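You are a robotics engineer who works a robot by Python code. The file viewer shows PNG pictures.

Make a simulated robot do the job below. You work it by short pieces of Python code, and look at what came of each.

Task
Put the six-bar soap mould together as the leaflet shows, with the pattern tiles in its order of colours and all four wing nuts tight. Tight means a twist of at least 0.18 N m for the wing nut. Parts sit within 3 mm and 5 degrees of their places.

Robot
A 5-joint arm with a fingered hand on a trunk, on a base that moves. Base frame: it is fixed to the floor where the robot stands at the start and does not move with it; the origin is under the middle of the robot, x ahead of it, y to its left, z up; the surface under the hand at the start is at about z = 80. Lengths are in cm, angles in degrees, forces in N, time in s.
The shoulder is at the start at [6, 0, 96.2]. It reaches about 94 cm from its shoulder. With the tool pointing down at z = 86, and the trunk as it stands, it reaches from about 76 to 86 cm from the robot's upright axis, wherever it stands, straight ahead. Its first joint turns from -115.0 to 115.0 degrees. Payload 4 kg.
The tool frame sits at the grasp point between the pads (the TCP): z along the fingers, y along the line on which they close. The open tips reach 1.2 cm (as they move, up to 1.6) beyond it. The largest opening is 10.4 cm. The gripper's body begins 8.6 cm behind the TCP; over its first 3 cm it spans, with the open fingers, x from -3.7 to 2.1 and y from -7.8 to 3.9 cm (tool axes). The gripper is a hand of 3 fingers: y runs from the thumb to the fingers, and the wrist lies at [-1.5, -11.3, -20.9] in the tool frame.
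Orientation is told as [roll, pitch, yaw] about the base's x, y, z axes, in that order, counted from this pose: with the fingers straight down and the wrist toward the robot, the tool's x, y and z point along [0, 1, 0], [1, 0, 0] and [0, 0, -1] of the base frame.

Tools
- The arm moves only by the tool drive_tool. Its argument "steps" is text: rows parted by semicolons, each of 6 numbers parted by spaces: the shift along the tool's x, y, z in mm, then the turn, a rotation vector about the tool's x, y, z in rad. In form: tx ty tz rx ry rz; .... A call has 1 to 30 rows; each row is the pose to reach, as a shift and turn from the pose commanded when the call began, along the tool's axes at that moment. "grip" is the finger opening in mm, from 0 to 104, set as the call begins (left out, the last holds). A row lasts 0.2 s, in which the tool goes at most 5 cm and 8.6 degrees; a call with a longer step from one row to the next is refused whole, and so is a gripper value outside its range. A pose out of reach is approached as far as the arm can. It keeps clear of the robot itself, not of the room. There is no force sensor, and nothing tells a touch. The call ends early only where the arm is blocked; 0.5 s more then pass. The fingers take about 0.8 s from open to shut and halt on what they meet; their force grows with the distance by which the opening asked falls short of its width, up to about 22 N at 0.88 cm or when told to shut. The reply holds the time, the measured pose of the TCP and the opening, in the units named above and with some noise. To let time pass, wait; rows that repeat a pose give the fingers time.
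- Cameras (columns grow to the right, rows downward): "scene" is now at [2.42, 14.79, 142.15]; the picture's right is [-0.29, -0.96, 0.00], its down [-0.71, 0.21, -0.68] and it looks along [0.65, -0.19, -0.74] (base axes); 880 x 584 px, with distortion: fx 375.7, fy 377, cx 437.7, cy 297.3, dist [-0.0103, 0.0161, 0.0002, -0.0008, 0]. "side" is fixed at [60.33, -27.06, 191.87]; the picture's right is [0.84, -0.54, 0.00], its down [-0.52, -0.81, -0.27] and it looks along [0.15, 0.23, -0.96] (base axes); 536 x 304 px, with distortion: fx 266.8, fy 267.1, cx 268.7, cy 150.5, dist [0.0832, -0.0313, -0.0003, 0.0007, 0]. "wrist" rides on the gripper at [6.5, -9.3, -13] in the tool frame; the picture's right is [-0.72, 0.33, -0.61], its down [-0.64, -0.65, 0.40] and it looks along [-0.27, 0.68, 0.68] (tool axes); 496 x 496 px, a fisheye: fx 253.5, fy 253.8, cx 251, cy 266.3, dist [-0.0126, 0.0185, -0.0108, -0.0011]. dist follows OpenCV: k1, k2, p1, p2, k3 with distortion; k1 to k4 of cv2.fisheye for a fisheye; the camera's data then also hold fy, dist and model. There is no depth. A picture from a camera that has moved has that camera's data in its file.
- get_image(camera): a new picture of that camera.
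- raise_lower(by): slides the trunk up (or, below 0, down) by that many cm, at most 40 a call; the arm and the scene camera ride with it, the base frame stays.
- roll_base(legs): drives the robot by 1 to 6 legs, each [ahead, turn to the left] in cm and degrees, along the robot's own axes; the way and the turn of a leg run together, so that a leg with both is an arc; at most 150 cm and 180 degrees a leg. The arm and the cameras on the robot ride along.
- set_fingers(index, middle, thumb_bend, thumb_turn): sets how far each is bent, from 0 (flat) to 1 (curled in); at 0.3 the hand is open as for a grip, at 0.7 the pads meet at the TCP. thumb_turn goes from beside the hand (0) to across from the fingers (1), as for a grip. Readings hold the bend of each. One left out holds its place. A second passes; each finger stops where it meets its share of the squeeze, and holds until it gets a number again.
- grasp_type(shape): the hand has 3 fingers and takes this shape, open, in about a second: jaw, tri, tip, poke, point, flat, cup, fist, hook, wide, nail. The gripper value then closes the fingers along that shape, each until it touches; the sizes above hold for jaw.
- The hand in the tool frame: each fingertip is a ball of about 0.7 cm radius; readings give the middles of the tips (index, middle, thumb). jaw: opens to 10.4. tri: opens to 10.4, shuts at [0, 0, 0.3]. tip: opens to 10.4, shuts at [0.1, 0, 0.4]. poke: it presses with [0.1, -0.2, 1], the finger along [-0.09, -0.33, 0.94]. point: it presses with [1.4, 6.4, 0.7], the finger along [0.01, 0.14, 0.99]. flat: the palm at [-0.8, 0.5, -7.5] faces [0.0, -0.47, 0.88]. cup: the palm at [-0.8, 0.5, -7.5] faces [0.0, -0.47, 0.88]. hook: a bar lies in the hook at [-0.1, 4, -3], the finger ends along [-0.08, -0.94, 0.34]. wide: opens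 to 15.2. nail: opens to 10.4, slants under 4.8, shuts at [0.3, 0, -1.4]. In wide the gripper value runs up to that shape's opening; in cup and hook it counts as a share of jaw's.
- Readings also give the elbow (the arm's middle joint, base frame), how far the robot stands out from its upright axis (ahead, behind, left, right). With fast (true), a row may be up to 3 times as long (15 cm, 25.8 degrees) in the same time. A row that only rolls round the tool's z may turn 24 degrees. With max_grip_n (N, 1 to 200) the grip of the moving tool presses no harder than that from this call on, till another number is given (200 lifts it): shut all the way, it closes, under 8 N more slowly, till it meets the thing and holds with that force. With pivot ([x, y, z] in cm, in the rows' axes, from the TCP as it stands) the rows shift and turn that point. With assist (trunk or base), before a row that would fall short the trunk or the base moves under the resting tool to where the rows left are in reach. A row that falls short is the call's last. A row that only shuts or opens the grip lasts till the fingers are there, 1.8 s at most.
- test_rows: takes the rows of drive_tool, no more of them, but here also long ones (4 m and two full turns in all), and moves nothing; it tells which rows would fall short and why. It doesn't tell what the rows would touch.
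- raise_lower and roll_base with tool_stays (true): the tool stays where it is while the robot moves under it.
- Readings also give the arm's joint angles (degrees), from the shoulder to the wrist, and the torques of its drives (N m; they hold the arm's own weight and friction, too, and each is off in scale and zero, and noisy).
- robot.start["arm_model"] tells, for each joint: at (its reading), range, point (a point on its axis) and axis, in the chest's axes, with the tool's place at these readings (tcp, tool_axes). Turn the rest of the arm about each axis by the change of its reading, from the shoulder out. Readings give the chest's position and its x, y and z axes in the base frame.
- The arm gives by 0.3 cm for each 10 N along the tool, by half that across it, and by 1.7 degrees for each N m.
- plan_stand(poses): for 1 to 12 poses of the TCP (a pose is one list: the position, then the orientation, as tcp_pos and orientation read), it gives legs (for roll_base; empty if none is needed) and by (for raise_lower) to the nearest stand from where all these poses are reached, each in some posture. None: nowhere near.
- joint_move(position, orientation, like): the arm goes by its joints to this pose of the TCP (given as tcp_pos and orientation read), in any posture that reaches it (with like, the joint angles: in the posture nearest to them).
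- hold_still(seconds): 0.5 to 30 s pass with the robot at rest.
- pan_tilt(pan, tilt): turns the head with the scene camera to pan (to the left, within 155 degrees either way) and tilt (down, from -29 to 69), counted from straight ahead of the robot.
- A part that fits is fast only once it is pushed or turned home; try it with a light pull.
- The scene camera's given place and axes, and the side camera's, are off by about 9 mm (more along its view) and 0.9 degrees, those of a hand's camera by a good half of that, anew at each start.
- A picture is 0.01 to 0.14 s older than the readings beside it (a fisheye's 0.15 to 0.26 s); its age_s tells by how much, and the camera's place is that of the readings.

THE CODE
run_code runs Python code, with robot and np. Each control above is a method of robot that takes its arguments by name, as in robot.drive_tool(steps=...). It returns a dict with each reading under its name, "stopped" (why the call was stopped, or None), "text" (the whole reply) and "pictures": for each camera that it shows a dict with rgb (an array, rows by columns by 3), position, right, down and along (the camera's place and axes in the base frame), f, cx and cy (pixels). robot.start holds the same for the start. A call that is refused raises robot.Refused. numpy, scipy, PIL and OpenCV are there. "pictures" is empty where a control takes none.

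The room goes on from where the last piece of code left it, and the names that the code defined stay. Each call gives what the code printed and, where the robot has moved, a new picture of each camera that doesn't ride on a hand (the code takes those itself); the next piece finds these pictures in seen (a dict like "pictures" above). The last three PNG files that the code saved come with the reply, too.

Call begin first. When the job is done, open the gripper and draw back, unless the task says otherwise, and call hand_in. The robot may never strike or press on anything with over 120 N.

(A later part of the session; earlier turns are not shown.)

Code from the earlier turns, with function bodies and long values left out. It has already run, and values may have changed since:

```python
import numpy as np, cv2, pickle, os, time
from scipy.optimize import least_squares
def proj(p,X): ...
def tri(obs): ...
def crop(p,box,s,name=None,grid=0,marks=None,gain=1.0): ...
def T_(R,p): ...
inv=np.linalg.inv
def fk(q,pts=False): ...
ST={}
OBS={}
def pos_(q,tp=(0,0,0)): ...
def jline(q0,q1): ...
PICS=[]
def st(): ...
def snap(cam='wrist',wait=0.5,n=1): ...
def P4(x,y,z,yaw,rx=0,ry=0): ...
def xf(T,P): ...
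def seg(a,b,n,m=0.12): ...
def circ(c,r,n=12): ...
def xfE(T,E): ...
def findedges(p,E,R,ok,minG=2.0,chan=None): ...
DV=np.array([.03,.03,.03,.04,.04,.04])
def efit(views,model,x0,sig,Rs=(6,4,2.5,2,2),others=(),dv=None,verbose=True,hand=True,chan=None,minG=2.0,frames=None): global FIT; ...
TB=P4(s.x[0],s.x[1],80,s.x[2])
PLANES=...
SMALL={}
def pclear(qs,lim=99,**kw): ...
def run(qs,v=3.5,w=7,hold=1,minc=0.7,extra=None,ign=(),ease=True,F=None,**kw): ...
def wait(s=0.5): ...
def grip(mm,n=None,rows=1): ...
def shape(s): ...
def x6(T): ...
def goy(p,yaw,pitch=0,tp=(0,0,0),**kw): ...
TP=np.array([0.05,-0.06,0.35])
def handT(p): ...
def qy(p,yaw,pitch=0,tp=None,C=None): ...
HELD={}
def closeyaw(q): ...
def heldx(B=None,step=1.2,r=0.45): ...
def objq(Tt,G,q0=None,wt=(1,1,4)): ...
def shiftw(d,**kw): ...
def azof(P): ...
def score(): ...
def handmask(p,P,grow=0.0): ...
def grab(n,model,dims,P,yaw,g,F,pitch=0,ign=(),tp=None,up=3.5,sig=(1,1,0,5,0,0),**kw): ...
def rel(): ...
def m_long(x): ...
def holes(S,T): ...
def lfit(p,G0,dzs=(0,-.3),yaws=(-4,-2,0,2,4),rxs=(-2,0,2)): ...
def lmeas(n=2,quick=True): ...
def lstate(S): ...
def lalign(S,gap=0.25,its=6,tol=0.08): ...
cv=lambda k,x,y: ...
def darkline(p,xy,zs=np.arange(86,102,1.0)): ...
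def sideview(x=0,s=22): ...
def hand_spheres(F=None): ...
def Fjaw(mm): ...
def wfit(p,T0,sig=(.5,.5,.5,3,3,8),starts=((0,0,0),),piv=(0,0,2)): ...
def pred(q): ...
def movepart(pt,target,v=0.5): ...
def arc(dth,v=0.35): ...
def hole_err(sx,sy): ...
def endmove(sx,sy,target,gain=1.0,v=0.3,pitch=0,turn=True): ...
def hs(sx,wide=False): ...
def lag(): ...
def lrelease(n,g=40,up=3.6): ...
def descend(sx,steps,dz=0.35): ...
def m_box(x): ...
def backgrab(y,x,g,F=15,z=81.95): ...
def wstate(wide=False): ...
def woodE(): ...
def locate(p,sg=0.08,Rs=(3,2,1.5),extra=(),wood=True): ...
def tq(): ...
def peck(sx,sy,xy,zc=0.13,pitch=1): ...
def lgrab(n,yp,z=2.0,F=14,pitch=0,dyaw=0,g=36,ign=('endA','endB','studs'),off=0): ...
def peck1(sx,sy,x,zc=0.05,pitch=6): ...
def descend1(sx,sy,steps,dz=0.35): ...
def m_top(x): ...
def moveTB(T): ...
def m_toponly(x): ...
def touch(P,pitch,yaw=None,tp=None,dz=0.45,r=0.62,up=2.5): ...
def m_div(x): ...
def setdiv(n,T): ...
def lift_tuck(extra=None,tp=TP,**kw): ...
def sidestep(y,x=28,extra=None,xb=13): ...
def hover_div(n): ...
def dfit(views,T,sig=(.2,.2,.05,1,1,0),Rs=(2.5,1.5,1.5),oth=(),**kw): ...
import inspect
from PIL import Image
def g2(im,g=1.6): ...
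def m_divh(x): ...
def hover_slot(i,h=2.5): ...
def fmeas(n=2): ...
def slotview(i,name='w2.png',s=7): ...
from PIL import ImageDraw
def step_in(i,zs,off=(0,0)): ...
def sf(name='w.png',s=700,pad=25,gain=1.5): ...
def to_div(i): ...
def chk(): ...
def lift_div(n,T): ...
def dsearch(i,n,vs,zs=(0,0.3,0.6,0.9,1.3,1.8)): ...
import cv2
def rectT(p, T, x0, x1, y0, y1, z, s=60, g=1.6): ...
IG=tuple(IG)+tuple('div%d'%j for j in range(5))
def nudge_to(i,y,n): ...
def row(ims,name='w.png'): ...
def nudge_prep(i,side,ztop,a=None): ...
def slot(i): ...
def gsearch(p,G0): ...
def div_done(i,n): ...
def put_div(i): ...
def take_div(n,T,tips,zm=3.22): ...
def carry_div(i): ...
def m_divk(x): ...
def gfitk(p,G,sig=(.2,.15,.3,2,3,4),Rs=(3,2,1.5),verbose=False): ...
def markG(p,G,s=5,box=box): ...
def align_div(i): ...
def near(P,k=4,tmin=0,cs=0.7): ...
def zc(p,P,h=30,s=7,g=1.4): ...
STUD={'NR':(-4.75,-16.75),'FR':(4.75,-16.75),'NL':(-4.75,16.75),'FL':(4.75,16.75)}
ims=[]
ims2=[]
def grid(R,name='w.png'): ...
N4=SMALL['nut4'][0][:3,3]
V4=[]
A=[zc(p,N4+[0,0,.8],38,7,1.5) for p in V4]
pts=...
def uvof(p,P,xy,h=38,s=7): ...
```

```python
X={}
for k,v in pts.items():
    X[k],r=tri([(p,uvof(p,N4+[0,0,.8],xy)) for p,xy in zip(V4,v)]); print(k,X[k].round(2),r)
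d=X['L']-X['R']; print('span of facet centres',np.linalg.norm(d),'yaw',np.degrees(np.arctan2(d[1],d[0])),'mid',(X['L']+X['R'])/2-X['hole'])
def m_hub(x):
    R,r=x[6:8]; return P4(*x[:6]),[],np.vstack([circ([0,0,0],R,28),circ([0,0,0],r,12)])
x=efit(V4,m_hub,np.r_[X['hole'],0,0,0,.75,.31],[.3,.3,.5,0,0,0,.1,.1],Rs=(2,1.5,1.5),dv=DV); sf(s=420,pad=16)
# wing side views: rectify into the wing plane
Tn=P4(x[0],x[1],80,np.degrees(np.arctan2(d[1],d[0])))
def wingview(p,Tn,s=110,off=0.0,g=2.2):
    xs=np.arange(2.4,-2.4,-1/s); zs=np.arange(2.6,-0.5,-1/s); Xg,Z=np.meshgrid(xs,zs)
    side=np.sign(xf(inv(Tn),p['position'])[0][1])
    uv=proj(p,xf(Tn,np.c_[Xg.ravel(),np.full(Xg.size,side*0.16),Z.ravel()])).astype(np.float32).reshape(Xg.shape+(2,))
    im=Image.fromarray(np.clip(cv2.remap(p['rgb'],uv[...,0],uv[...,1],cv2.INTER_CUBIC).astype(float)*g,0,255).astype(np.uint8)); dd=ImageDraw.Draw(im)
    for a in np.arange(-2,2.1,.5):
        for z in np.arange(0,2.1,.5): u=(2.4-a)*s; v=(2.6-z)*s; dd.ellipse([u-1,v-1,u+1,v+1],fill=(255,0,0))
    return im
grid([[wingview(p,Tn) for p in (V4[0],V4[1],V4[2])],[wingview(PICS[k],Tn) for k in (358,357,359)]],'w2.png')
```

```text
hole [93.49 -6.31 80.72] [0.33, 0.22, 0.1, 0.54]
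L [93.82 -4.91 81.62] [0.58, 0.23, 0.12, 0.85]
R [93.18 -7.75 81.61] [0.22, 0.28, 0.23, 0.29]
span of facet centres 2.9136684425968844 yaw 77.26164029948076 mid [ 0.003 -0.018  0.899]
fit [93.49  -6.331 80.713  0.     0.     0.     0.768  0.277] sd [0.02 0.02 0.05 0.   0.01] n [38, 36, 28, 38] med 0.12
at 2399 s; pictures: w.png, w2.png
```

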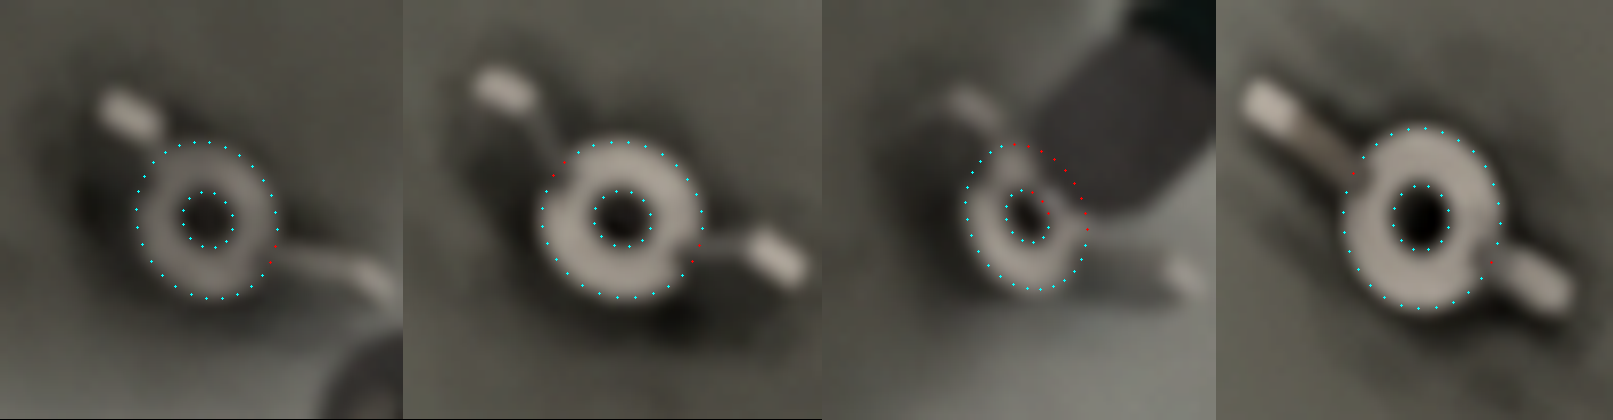

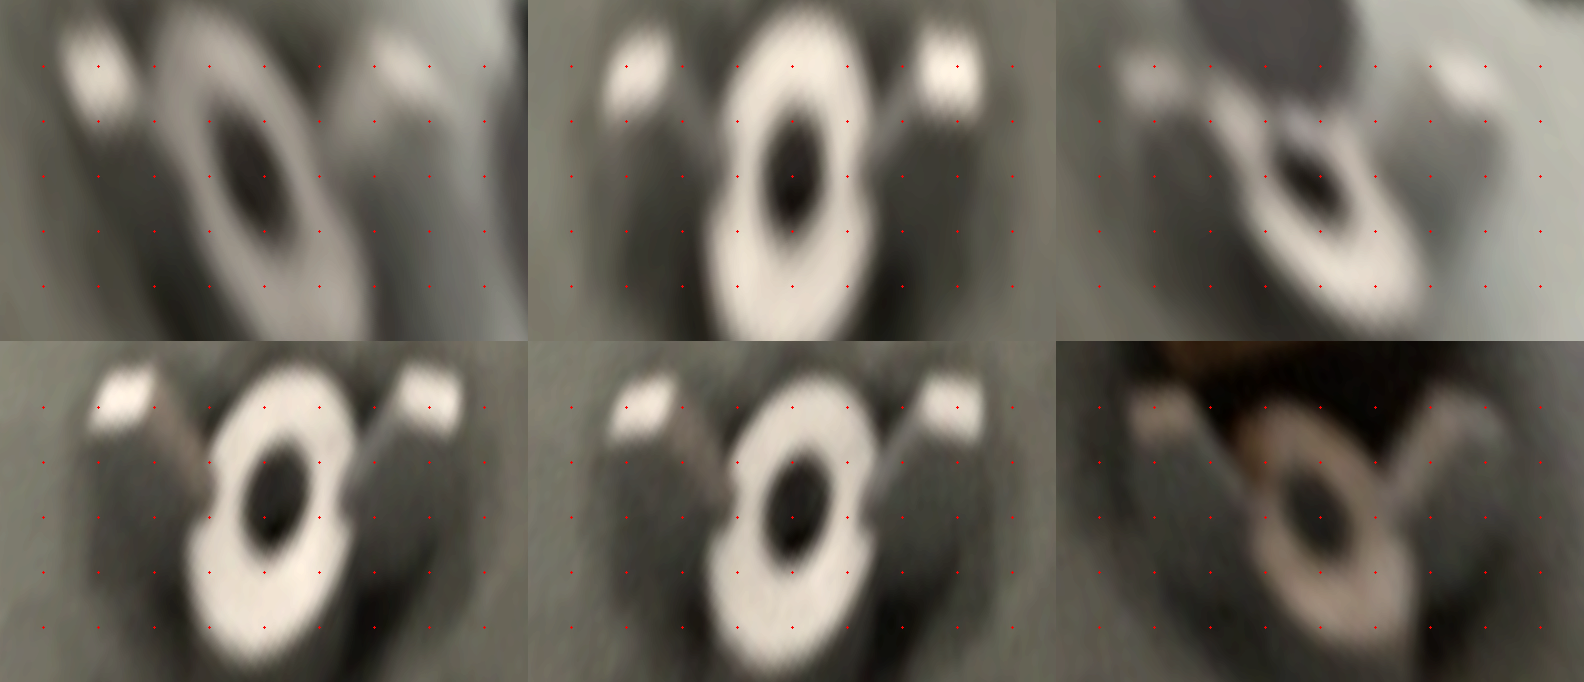

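```python
def setnut(n,T): SMALL[n]=(T,[((-.77,-.77,0),(.77,.77,.75)),((-1.8,-.16,0.3),(-0.7,.16,1.65)),((0.7,-.16,0.3),(1.8,.16,1.65))])
setnut('nut4',P4(93.49,-6.33,80,77.3))
TN=np.array([0.25,-0.05,-1.4]); FN=np.array([[0.19,1.93,-1.37],[-0.94,-0.46,-4.71],[0.17,-2.07,-1.47]])
def stud(k,z=0): return TB@P4(*STUD[k],5.7+z,0)
for nm,P in [('nut4',[93.49,-6.33,80.75]),('nut3',[87.2,4.6,80.75]),('nut1',[74.1,45.2,80.75]),('nut2',[69.5,35.9,80.75])]+[(k,stud(k,1.2)[:3,3]) for k in STUD]:
    for pt in (-4,0,4,8):
        try:
            q=qy(np.array(P),azof(np.array(P)),pt,TN); c=pclear([q],2.0,F=FN); print(nm,pt,{k:v for k,v in c.items() if k in OBS or k in PLANES or k.startswith('div') or k in ('rack','q1','base')})
        except Exception as e: print(nm,pt,'x',e)
```

```text
nut4 -4 {'table': -0.06, 'leaf': 1.58, 'rack': 0.31}
nut4 0 {'table': -0.02, 'rack': 0.67}
nut4 4 {'table': -0.15, 'rack': 1.06}
nut4 8 {'table': -0.29, 'rack': 1.46}
nut3 -4 {'table': -0.05, 'leaf': -2.7, 'base': 1.48}
nut3 0 {'table': -0.01, 'leaf': -1.52, 'base': 1.49}
nut3 4 {'table': -0.15, 'leaf': -0.32, 'base': 1.47}
nut3 8 {'table': -0.29, 'leaf': 0.94, 'base': 1.49}
nut1 -4 {'left': 0.43, 'table': -0.05}
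nut1 0 {'left': 0.34, 'table': -0.01}
nut1 4 {'left': 0.26, 'table': -0.15}
nut1 8 {'left': 0.21, 'table': -0.29}
nut2 -4 {'table': -0.05}
nut2 0 {'table': -0.01}
nut2 4 {'table': -0.15}
nut2 8 {'table': -0.29}
NR -4 {'leaf': -2.13}
NR 0 {'leaf': -0.68}
NR 4 {'leaf': 0.81}
NR 8 {}
FR -4 {'back': 1.19}
FR 0 {'back': 1.05}
FR 4 {'back': 0.94}
FR 8 {'back': 0.85}
NL -4 {}
NL 0 {}
NL 4 {}
NL 8 {}
FL -4 {}
FL 0 {}
FL 4 {}
FL 8 {}
at 2399 s; pictures: none, as the robot has not moved
```

```python
def m_nut(x):
    R,r=0.768,0.28; H=0.73
    C=circ([0,0,H],R,28); C=C[np.abs(C[:,1])>0.22]
    E=[C,circ([0,0,H],r,12)]
    for s in (-1,1):
        for t in (-1,1): E.append(seg([s*1.2,t*.15,1.66],[s*1.72,t*.15,1.58],3,.2))
        E.append(seg([s*1.72,-.15,1.58],[s*1.72,.15,1.58],1,.5))
    return P4(*x[:6]),[((-1.75,-.14,0.5),(-1.0,.14,1.3)),((1.0,-.14,0.5),(1.75,.14,1.3))],np.vstack(E)
def nfit(views,T,sig=(.3,.3,0,8,0,0),Rs=(3,2,1.5),**kw): return P4(*efit(views,m_nut,x6(T),sig,Rs=Rs,**kw)[:6])
n='nut4'; grip(104,rows=2); shape('nail'); grip(27,200,rows=3)
Tn=SMALL[n][0]; a=x6(Tn)[3]-90; Pn=Tn[:3,3]+[0,0,0.75]
goy(Pn+[0,0,4],a,0,TN,v=1.5); goy(Pn+[0,0,1.3],a,0,TN,v=0.8,ign=(n,))
p=snap(n=3); T=nfit([p],Tn,hand=False); print('tips in nut',xf(inv(T)@handT(p),ST['F']).round(2)); sf(s=800,pad=40,gain=1.8)
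```

```text
fit [93.523 -6.364 80.    77.626  0.     0.   ] sd [0.01 0.01 0.5 ] n [46] med 0.27
tips in nut [[-0.1  -2.17  2.11]
 [-0.97  0.29  5.38]
 [-0.1   1.99  2.14]]
at 2412 s; pictures: scene, side, w.png
```

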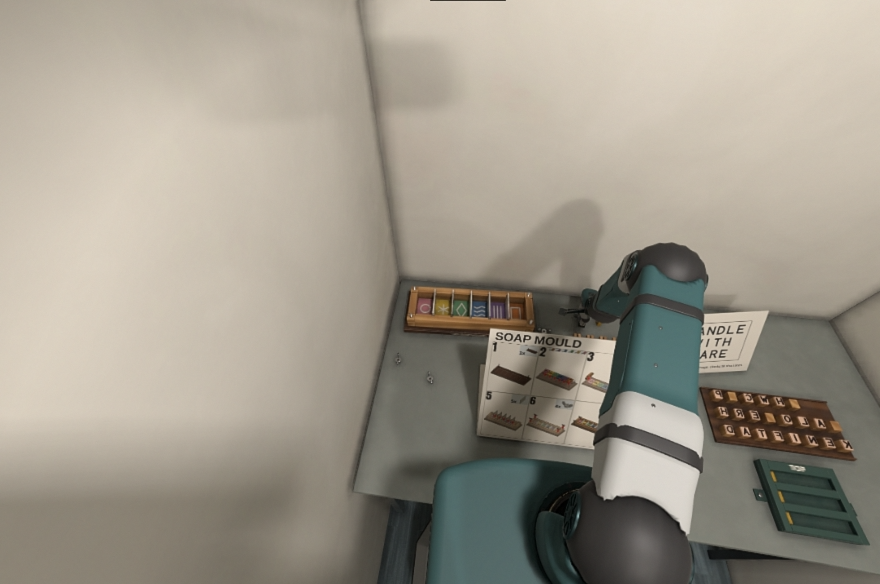

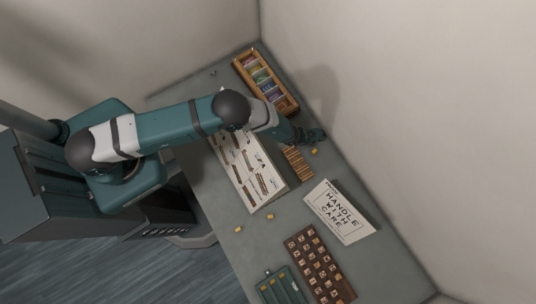

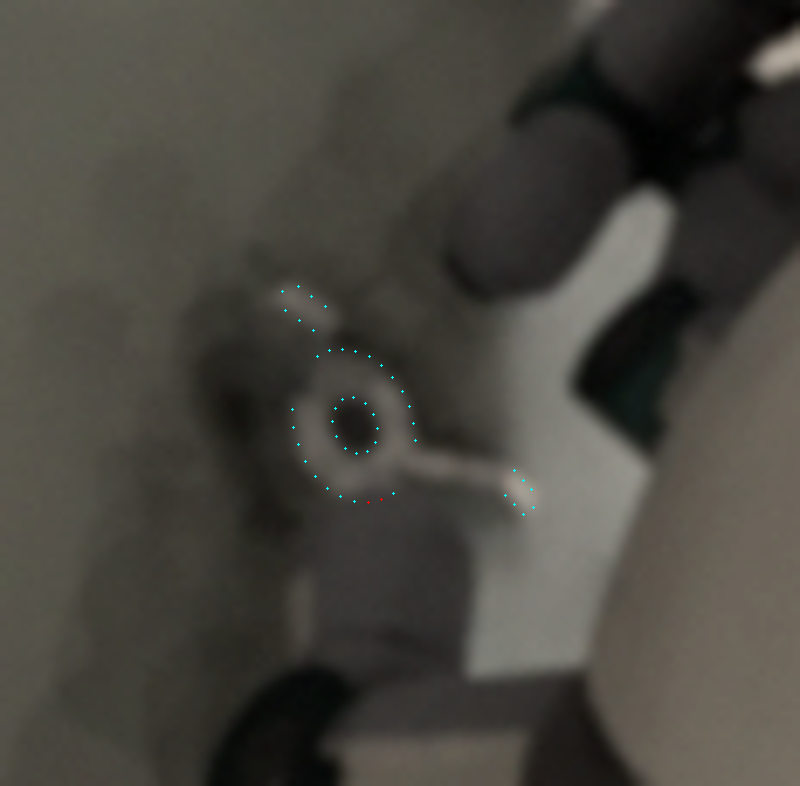

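```python
t0=tq(); 
def tipz(): 
    return xf(ST['T'],ST['F'][[0,2]])[:,2].round(2)
shiftw([-0.05,0.0,-0.95],v=0.5,ign=(n,)); wait(0.5); print(tipz(),lag(),(tq()-t0).round(1),ST['F'].ravel())
for k in range(4):
    shiftw([0,0,-0.15],v=0.2,ign=(n,'table')); wait(0.5); d=tq()-t0; print('cmd z %.2f'%pos_(ST['qc'],TN)[2],tipz(),lag(),d.round(1),ST['F'].ravel())
    if d[1]>2.0: break
p=snap(n=3); T=nfit([p],T,hand=False); print('tips in nut',xf(inv(T)@handT(p),ST['F']).round(2)); sf(s=800,pad=40,gain=2.2)
```

```text
[81.14 81.17] [ 0.    0.   -0.01] [ 0.5  0.1 -0.8  0.2  0.1] [ 0.16  2.04 -1.44 -0.92 -0.42 -4.65  0.13 -2.12 -1.47]
cmd z 80.95 [81.01 81.04] [ 0.07 -0.02  0.01] [0.1 0.  0.2 0.1 0. ] [ 0.16  2.04 -1.44 -0.92 -0.42 -4.65  0.13 -2.12 -1.47]
cmd z 80.80 [80.85 80.88] [-0.04  0.    0.  ] [ 0.  -0.1 -0.   0.2  0. ] [ 0.16  2.04 -1.44 -0.92 -0.42 -4.65  0.13 -2.12 -1.47]
cmd z 80.65 [80.83 80.86] [ 0.07 -0.05  0.13] [-0.3  1.4  0.7  0.4  0.1] [ 0.16  2.04 -1.44 -0.92 -0.42 -4.65  0.13 -2.12 -1.47]
cmd z 80.50 [80.75 80.82] [ 0.12 -0.08  0.25] [-0.6  3.3  1.7  0.6  0. ] [ 0.11  1.97 -1.38 -0.83 -0.4  -4.65  0.13 -2.12 -1.47]
fit [93.537 -6.497 80.    78.386  0.     0.   ] sd [0.01 0.01 0.69] n [45] med 0.25
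tips in nut [[-0.06 -2.19  0.7 ]
 [-0.74  0.29  4.1 ]
 [ 0.04  2.05  0.79]]
at 2418 s; pictures: scene, side, w.png
```

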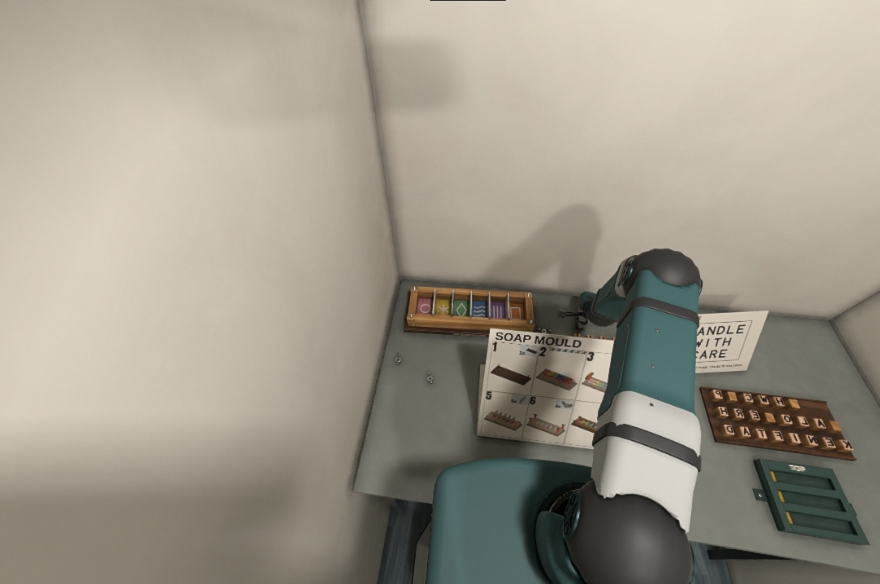

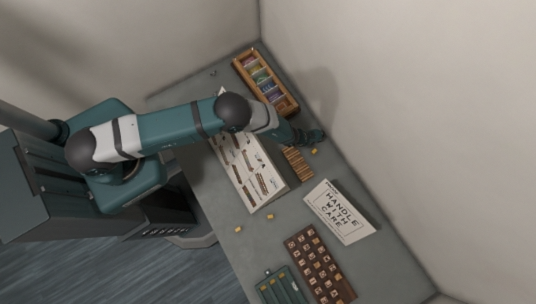

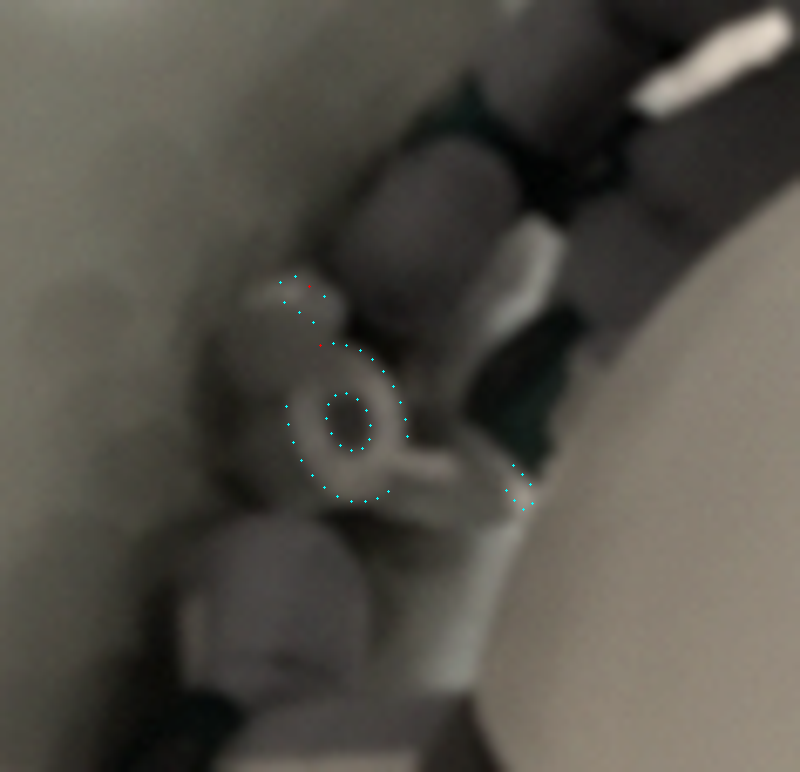

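```python
shiftw([0,0,0.18],v=0.2,ign=(n,'table')); grip(0,5); wait(0.8); print(ST['F'].ravel(),ST['r']['finger_gap'])
pa=snap(n=3)
B=SMALL[n][1]; Tw=T
shiftw([0,0,0.8],v=0.8,ign=(n,'table')); pb=snap(n=3); print(ST['F'].ravel(),ST['r']['finger_gap'])
shiftw([0,0,5],v=0.8,ign=(n,'table')); pc=snap(n=4); print(ST['F'].ravel(),ST['r']['finger_gap'])
nb=np.array([215,270,305,360])
row([g2(crop(p,nb,6),2.2) for p in (pa,pb,pc)])
```

```text
[ 0.34  1.1  -1.26 -0.81 -0.25 -5.44  0.37 -1.37 -1.53] 0.98
[ 0.34  1.1  -1.26 -0.81 -0.25 -5.44  0.37 -1.37 -1.53] 0.98
[ 0.34  1.1  -1.26 -0.81 -0.25 -5.44  0.37 -1.37 -1.53] 0.98
at 2426 s; pictures: scene, side, w.png
```

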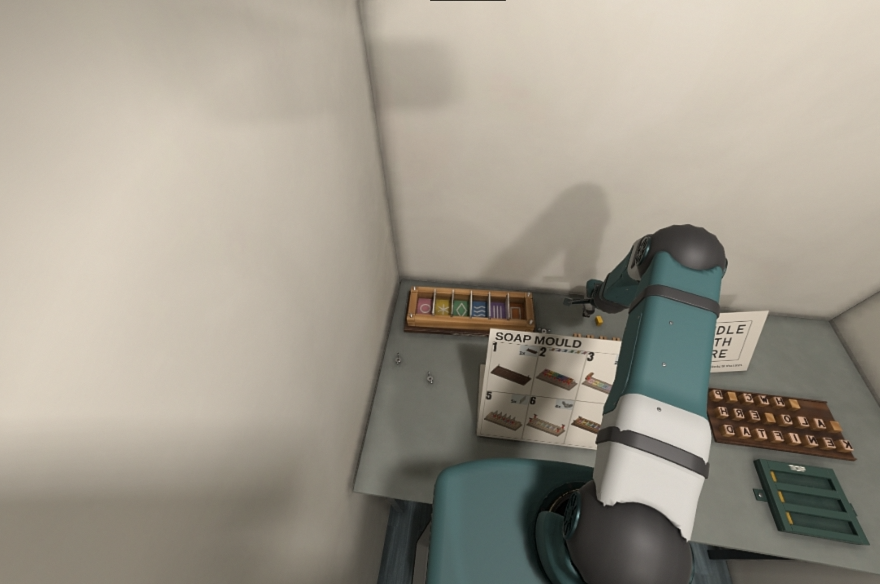

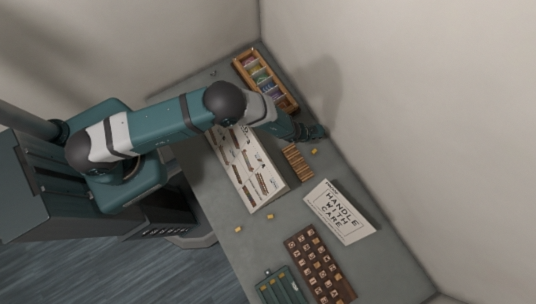

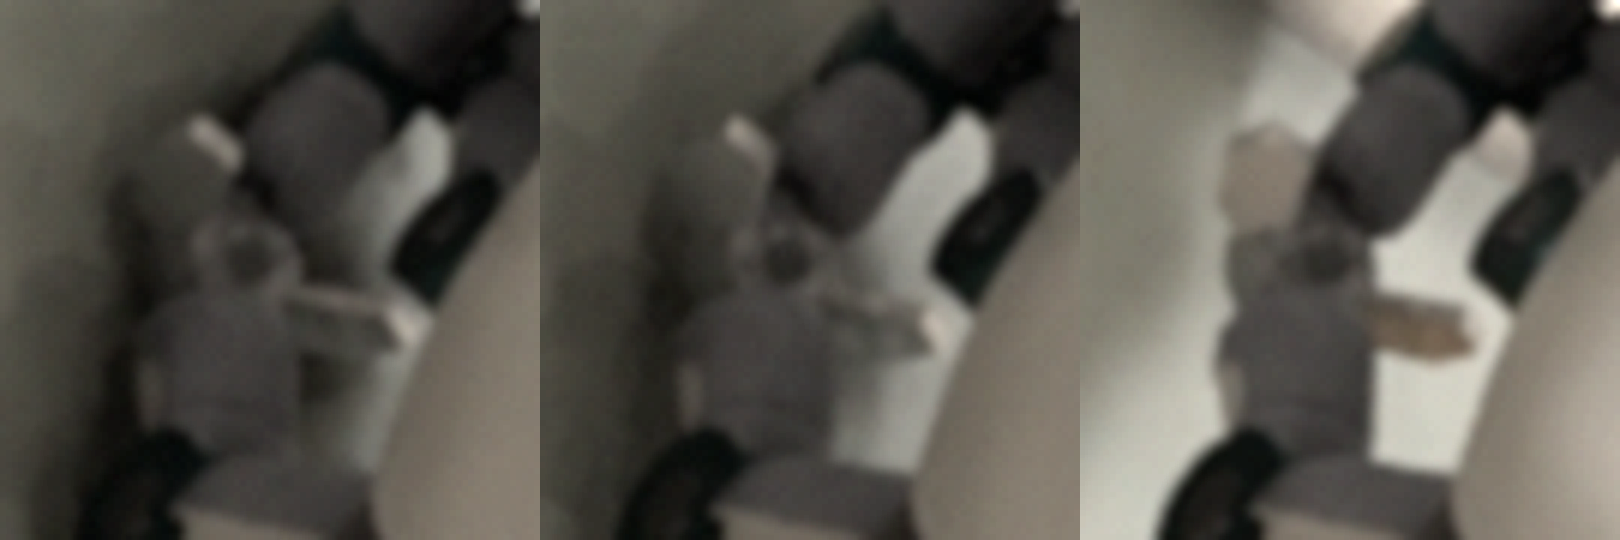

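```python
NP=np.array([[0,0,.73],[1.46,0,1.62],[-1.46,0,1.62]])
WP=np.array([(0.62,0.73),(1.2,1.66),(1.72,1.58),(1.83,1.1),(1.6,0.62),(0.75,0.1)])
def ptfit(p,uv,T,sig=(.15,.15,.15,15,10,10),piv=(0,0,.6),w=0.4):
    Pv=T_(np.eye(3),piv); sig=np.array(sig,float); ok=[i for i,u in enumerate(uv) if u is not None]; U=np.array([uv[i] for i in ok])
    f=lambda z:np.r_[((proj(p,xf(T@Pv@P4(*(z*sig))@inv(Pv),NP[ok]))-U)/w).ravel(),z]
    s=least_squares(f,np.zeros(6)); print('ptfit',(s.x*sig).round(2),'res',(s.fun[:-6]*w).round(1)); return T@Pv@P4(*(s.x*sig))@inv(Pv)
def drawnut(p,T,box=nb,s=8,g=2.2,extra=None):
    im=g2(crop(p,box,s),g); d=ImageDraw.Draw(im); L=[circ([0,0,.73],.77,24)[:,:3],circ([0,0,.73],.29,10)[:,:3]]
    for sx in(-1,1):
        for t in(-1,1): L.append(np.c_[sx*WP[:,0],np.full(len(WP),t*.15),WP[:,1]])
    for u,v in (proj(p,xf(T,np.vstack(L)))-box[:2]+.5)*s: d.ellipse([u-1.5,v-1.5,u+1.5,v+1.5],fill=(255,0,0))
    if extra is not None:
        for u,v in (proj(p,extra)-box[:2]+.5)*s: d.ellipse([u-2,v-2,u+2,v+2],fill=(0,255,255))
    return im
uv=[nb[:2]+np.array(x)/6-.5 for x in ((245,258),(215,140),(403,322))]
Ta=ptfit(pa,uv,Tw); G=inv(handT(pa))@Ta; print('tips in nut',xf(inv(G),pa['F'][[0,2]]).round(2))
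row([drawnut(p,handT(p)@G,s=7) for p in (pa,pb,pc)])
```

```text
ptfit [ 0.18  0.08  0.02 -3.32  3.55 -0.18] res [ 0.8  0.2 -0.1 -0.  -0.6 -0.2]
tips in nut [[ 0.05 -1.22  0.71]
 [ 0.    1.26  0.82]]
at 2426 s; pictures: w.png
```

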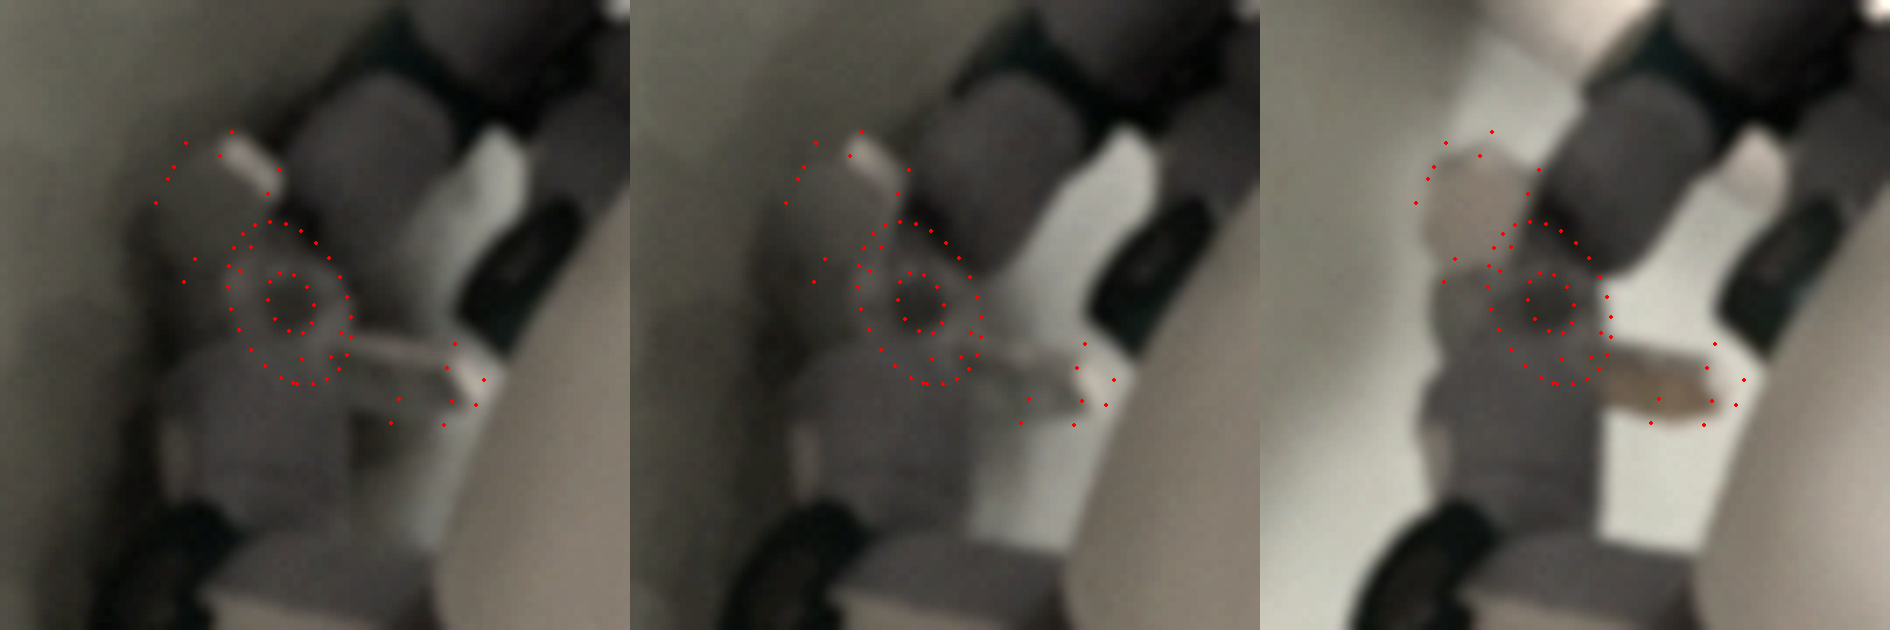

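```python
HELD.update(n=n,G=G,G0=G,B=SMALL[n][1],piv=np.array([0,0,.6])); del SMALL[n]
ex=heldx(); S=stud('FR')[:3,3]
P0=pos_(ST['qc'],TN); goy(np.r_[P0[:2],91.5],azof(P0),0,TN,v=2,extra=ex)
VS=[]
for d in ((-3,-7,5),(0,-3,4.5),(-5,0,5.5),(0,0,4.2)):
    P=S+d; goy(P,azof(P)+1.5,0,TN,v=2,extra=ex); VS.append(locate(snap(n=4))); print(FIT['dz'].round(2),score())
print(ST['F'].ravel())
def markP(p,P,C,h=22,s=10,g=1.6):
    c=proj(p,np.array([C],float))[0]; box=np.r_[c-h,c+h].round().astype(int); im=g2(crop(p,box,s),g); d=ImageDraw.Draw(im)
    for u,v in (proj(p,P)-box[:2]+.5)*s: d.ellipse([u-1.5,v-1.5,u+1.5,v+1.5],fill=(255,0,0))
    return im
def studpts(T): return xf(T,np.vstack([circ([0,0,0],.3,8)[:,:3],circ([0,0,1.0],.3,8)[:,:3],[[0,0,1.3]]]))
row([markP(p,studpts(stud('FR')),S+[0,0,.7]) for p in VS]); g2(crop(VS[-1],np.array([130,200,350,420]),4),1.6).save('w2.png')
```

```text
[[-0.06  0.01 -0.01 -0.03  0.01  0.05]] 206.57484979183874
[[-0.02  0.03 -0.01 -0.03  0.01 -0.01]] 210.07813585953522
[[ 0.   -0.04 -0.07  0.02  0.01  0.  ]] 300.85676566176573
[[-0.02  0.02 -0.05  0.01 -0.01 -0.03]] 244.3628916818576
[ 0.35  1.09 -1.48 -0.81 -0.25 -5.44  0.37 -1.37 -1.53]
at 2435 s; pictures: scene, side, w.png, w2.png
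```

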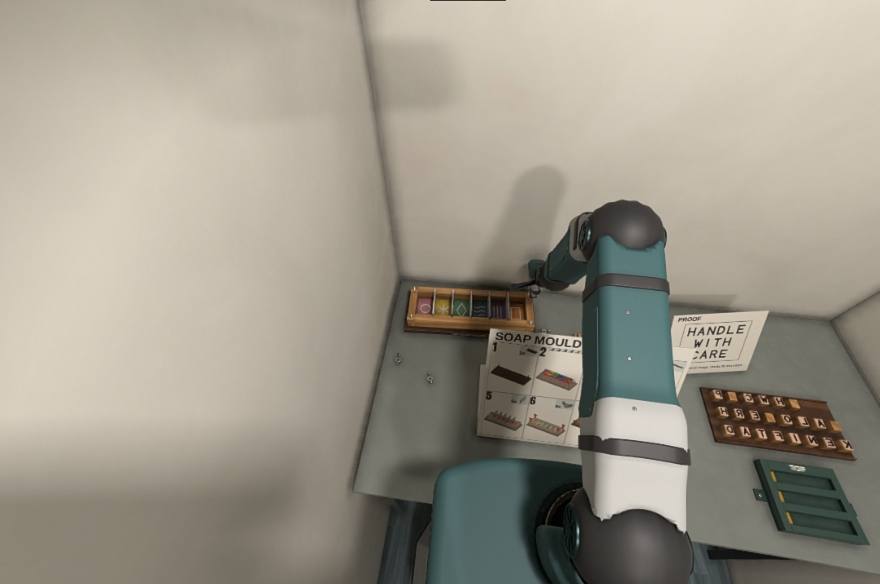

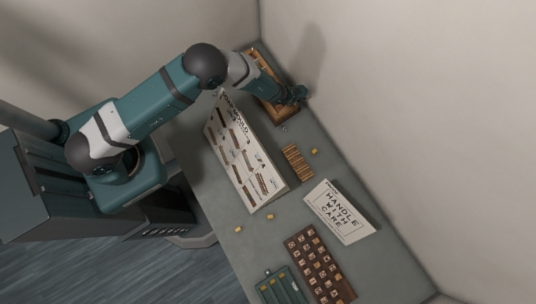

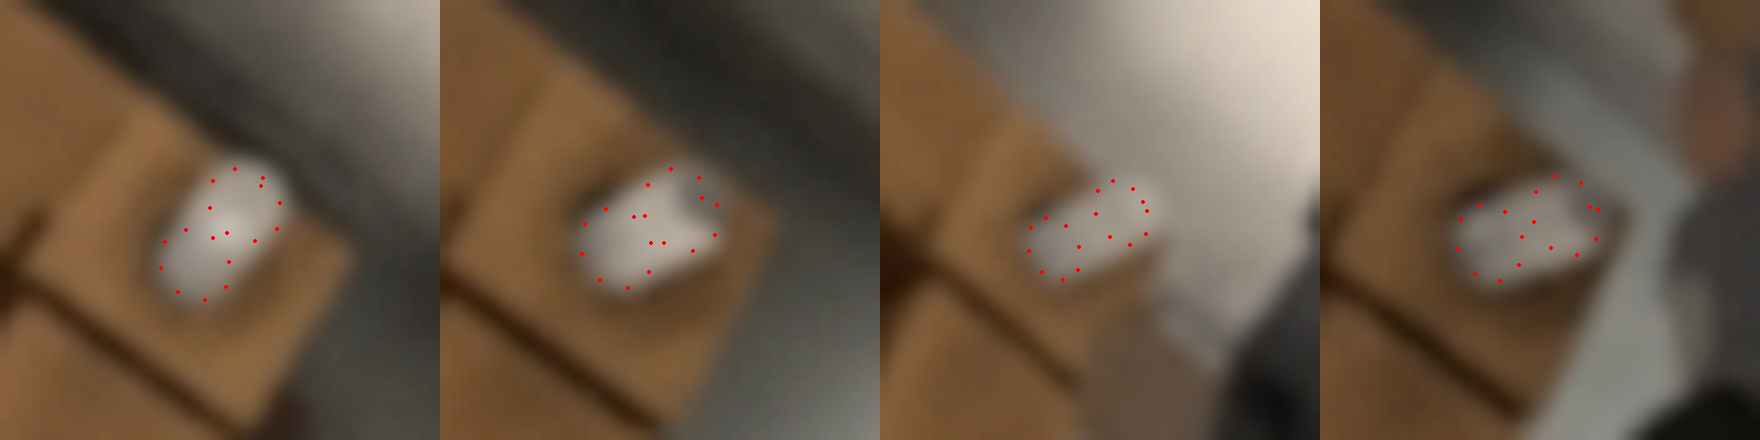

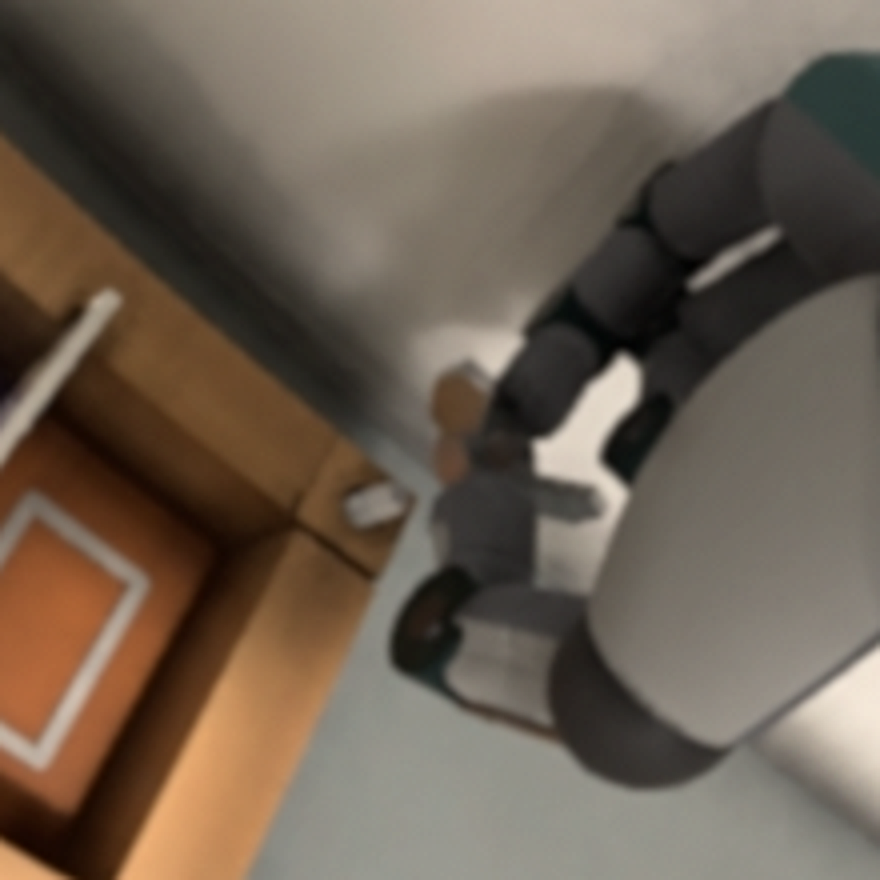

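```python
def studfit(views,k,verbose=True):
    T0=stud(k); x=np.zeros(3)
    for it in range(4):
        A=np.diag([1/.15**2,1/.15**2,1/.05**2]); b=-A@x
        for p in views:
            c=xf(inv(T0),p['position'])[0]; u=c[:2]/np.linalg.norm(c[:2]); nrm=np.array([-u[1],u[0],0]); r=0.315+x[2]
            for s in (-1,1):
                E=seg(np.r_[x[:2],0.1]+s*r*nrm,np.r_[x[:2],1.1]+s*r*nrm,6,.05); Ew=xfE(T0,E)
                ok,uv,nn,w=findedges(p,Ew,2.0 if it<2 else 1.2,~handmask(p,Ew[:,:3],-0.2),1.5)
                if not ok.any(): continue
                u0=proj(p,Ew[:,:3]); e=((u0-uv)*nn).sum(1)[ok]
                J=np.stack([((proj(p,Ew[:,:3]+1e-3*T0[:3,:3]@d)-u0)*nn).sum(1)[ok]/1e-3 for d in (np.eye(3)[0],np.eye(3)[1],s*nrm)],1)
                W=(w[ok]/0.4)**2/(1+(e/.5)**2); A+=J.T@(J*W[:,None]); b-=J.T@(W*e)
        x=x+np.linalg.solve(A,b)
    if verbose: print('stud',k,x.round(3),'sd',np.sqrt(np.diag(inv(A))).round(3))
    return x
xs=studfit(VS,'FR')
for p in VS: studfit([p],'FR')
row([drawnut(p,handT(p)@G,s=7) for p in VS[1:]])
```

```text
stud FR [-0.059  0.014 -0.003] sd [0.02  0.01  0.005]
stud FR [ 0.002  0.01  -0.002] sd [0.149 0.017 0.01 ]
stud FR [-0.006 -0.01   0.002] sd [0.133 0.068 0.009]
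stud FR [-0.009 -0.021 -0.008] sd [0.133 0.069 0.011]
stud FR [-0.014 -0.018  0.   ] sd [0.118 0.092 0.009]
at 2435 s; pictures: w.png
```

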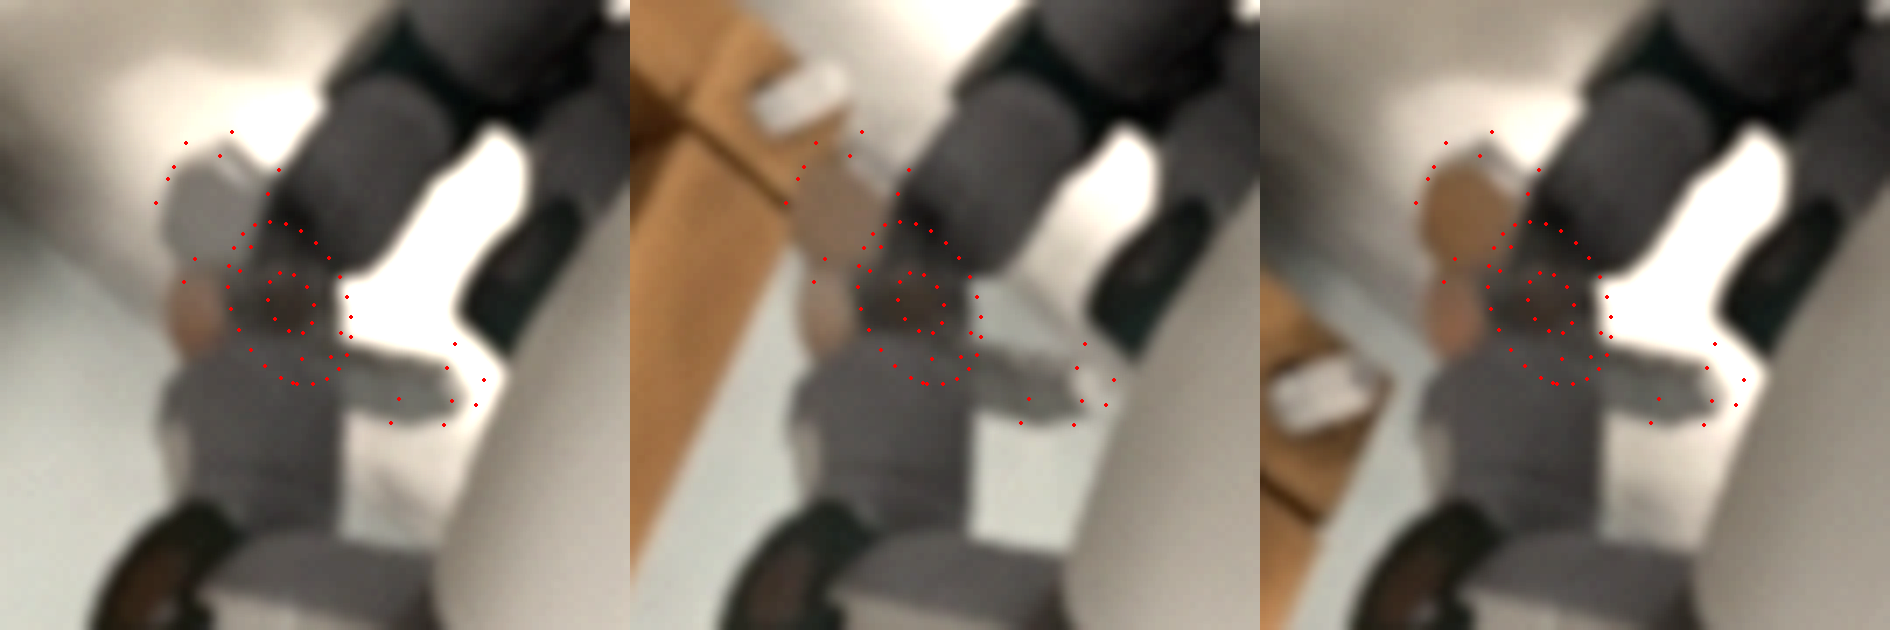

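```python
STUD['FR']=(4.75-0.04,-16.75+0.0)
p=VS[2]; uv=[nb[:2]+np.array(x)/7-.5 for x in ((288,303),(236,168),(465,385))]
G2=inv(handT(p))@ptfit(p,uv,handT(p)@G,sig=(.08,.08,.08,4,4,4)); print('tips in nut',xf(inv(G2),ST['F'][[0,2]]).round(2)); HELD['G']=G=G2
def nut_target(k,z,yaw=None):
    Tn=ST['C0']@fk(ST['qc'])@HELD['G']; yaw=x6(Tn)[3] if yaw is None else yaw
    return P4(*stud(k,z)[:3,3],yaw)
def nut_to(k,z,off=(0,0),gain=0.7,v=0.4,meas=True,level=False):
    G=HELD['G']
    if meas:
        Th,_=fmeas(); B=inv(ST['C0']@fk(ST['qc']))@Th; e=x6(inv(stud(k))@Th@G)
    else: B=np.eye(4)
    Tt=nut_target(k,z)@P4(0,0,0,0); Tt[:3,3]+=np.r_[off,0]
    if level:
        q,r=objq(Tt,B@G,wt=(1,1,0.02)); run(jline(ST['qc'],q),v=v,w=3,ign=IG+('studs',))
    else:
        d=Tt[:3,3]-(Th@G)[:3,3]; d[:2]*=gain; shiftw(d,v=v,ign=IG+('studs',))
    Th,_=fmeas(); Tn=Th@G; e=np.r_[Tn[:3,3]-stud(k)[:3,3]]; print('nut-stud',e.round(2),'axis',np.degrees(Tn[:2,2]).round(1),'yaw %.1f'%x6(Tn)[3],'lag',lag(),'tq',tq()[1].round(1),ST['r']['finger_gap'])
    return drawnut(HELD['last'],Tn,box=np.array([195,270,305,360]),s=5,extra=studpts(stud(k)))
print(IG)
ims=[nut_to('FR',2.4,level=True,v=0.8),nut_to('FR',1.7),nut_to('FR',1.6)]; row(ims); st()
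```

```text
ptfit [ 0.01  0.03  0.01 -1.88 -5.34  2.72] res [ 0.2  0.3  0.1 -0.  -0.3 -0.3]
tips in nut [[ 0.09 -1.26  0.81]
 [-0.06  1.2   0.93]]
('studs', 'base', 'endA', 'endB', 'longA', 'longB', 'pink', 'yellow', 'green', 'blue', 'purple', 'orange', 'div0', 'div1', 'div2', 'div3', 'div4')
nut-stud [-0.01  0.05  2.45] axis [-0.2  0.1] yaw 84.7 lag [ 0.05 -0.03  0.06] tq -23.5 0.97
nut-stud [-0.01 -0.06  1.65] axis [-0.2  0.1] yaw 84.6 lag [ 0.14 -0.16  0.03] tq -24.1 0.97
nut-stud [-0.01  0.04  1.54] axis [-0.2  0.1] yaw 84.7 lag [ 0.12 -0.03  0.06] tq -24.2 0.97
t 2440.0 tcp [96.12, 9.48, 86.62] [-0.7, 1.4, -1.5] gap 0.97 q [  2.8  68.4  86.2 -10.2  -1.1] phi 144.4 err [-0.03  0.12 -0.06 -0.29 -0.25 -0.12] base [27.49, 10.68, 0.6] cz 129.19
at 2440 s; pictures: scene, side, w.png
```

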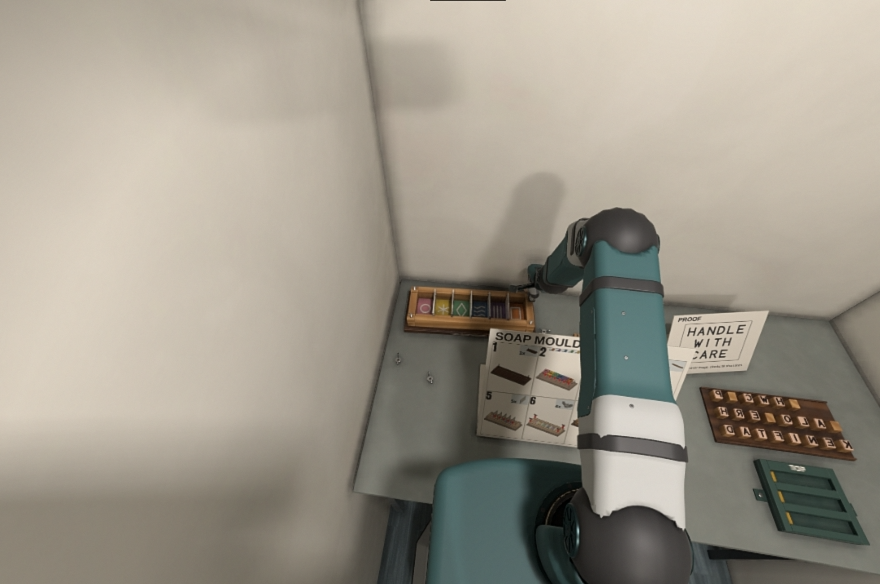

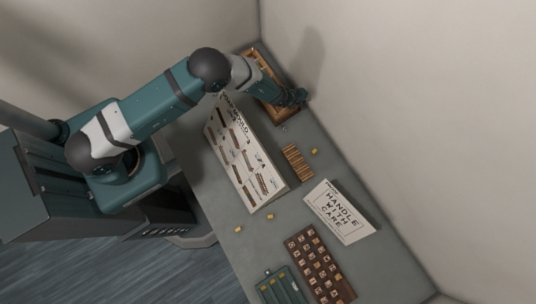

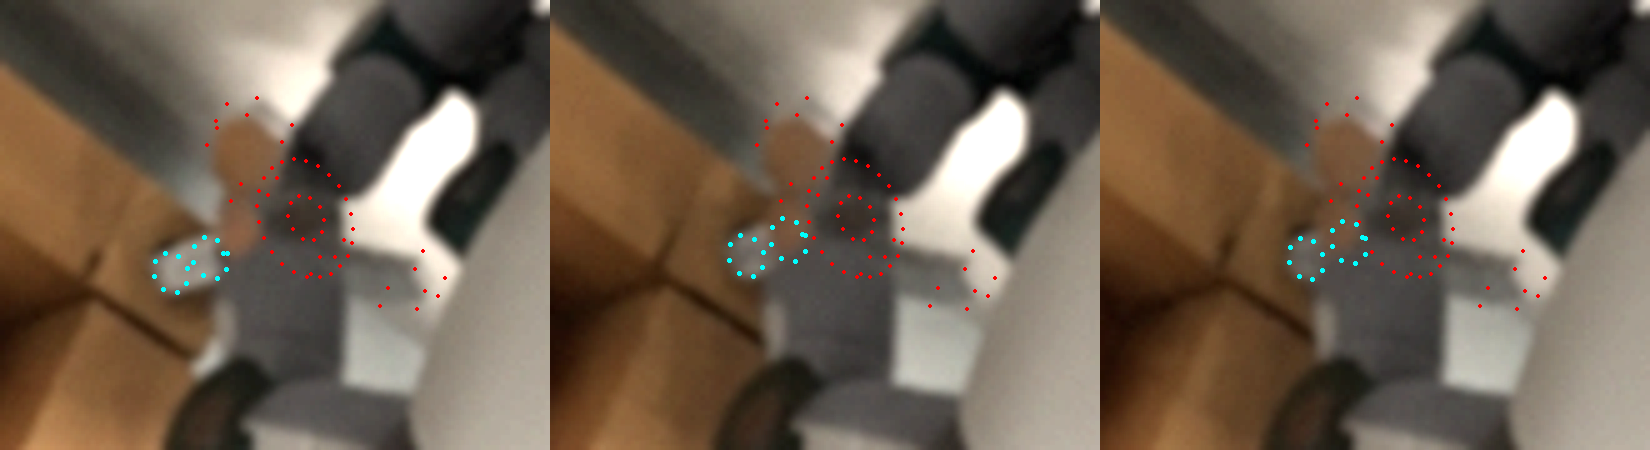

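```python
ims=[]; t0=tq()[1]
for z in (1.35,1.15,0.95,0.75,0.55):
    zc0=(ST['C0']@fk(ST['qc'])@G)[2,3]-85.7
    ims.append(nut_to('FR',z,v=0.2,gain=0.5)); print('   cmd z %.2f'%((ST['C0']@fk(ST['qc'])@G)[2,3]-85.7),ST['F'].ravel())
    if tq()[1]-t0>1.3: break
grid([ims[:3],ims[3:]] if len(ims)>3 else [ims])
```

```text
nut-stud [-0.    0.05  1.43] axis [-0.2  0.1] yaw 84.7 lag [ 0.14 -0.06 -0.01] tq -23.9 0.97
   cmd z 1.30 [ 0.35  1.09 -1.48 -0.81 -0.25 -5.44  0.37 -1.37 -1.53]
nut-stud [-0.06 -0.05  1.11] axis [-0.2  0.1] yaw 84.6 lag [-0.07 -0.09  0.03] tq -23.0 0.98
   cmd z 1.03 [ 0.34  1.05 -1.29 -0.81 -0.25 -5.44  0.37 -1.37 -1.53]
nut-stud [ 0.   -0.01  0.91] axis [-0.2  0.1] yaw 84.7 lag [-0.07 -0.19 -0.05] tq -23.4 1.05
   cmd z 0.86 [ 0.3   1.11 -1.37 -0.79 -0.3  -5.44  0.18 -1.46 -1.49]
nut-stud [-0.03  0.01  0.79] axis [-0.2  0.1] yaw 84.6 lag [ 0.05 -0.11  0.13] tq -21.6 1.0
   cmd z 0.68 [ 0.29  1.24 -1.48 -0.79 -0.28 -5.56  0.18 -1.46 -1.49]
at 2447 s; pictures: scene, side, w.png
```

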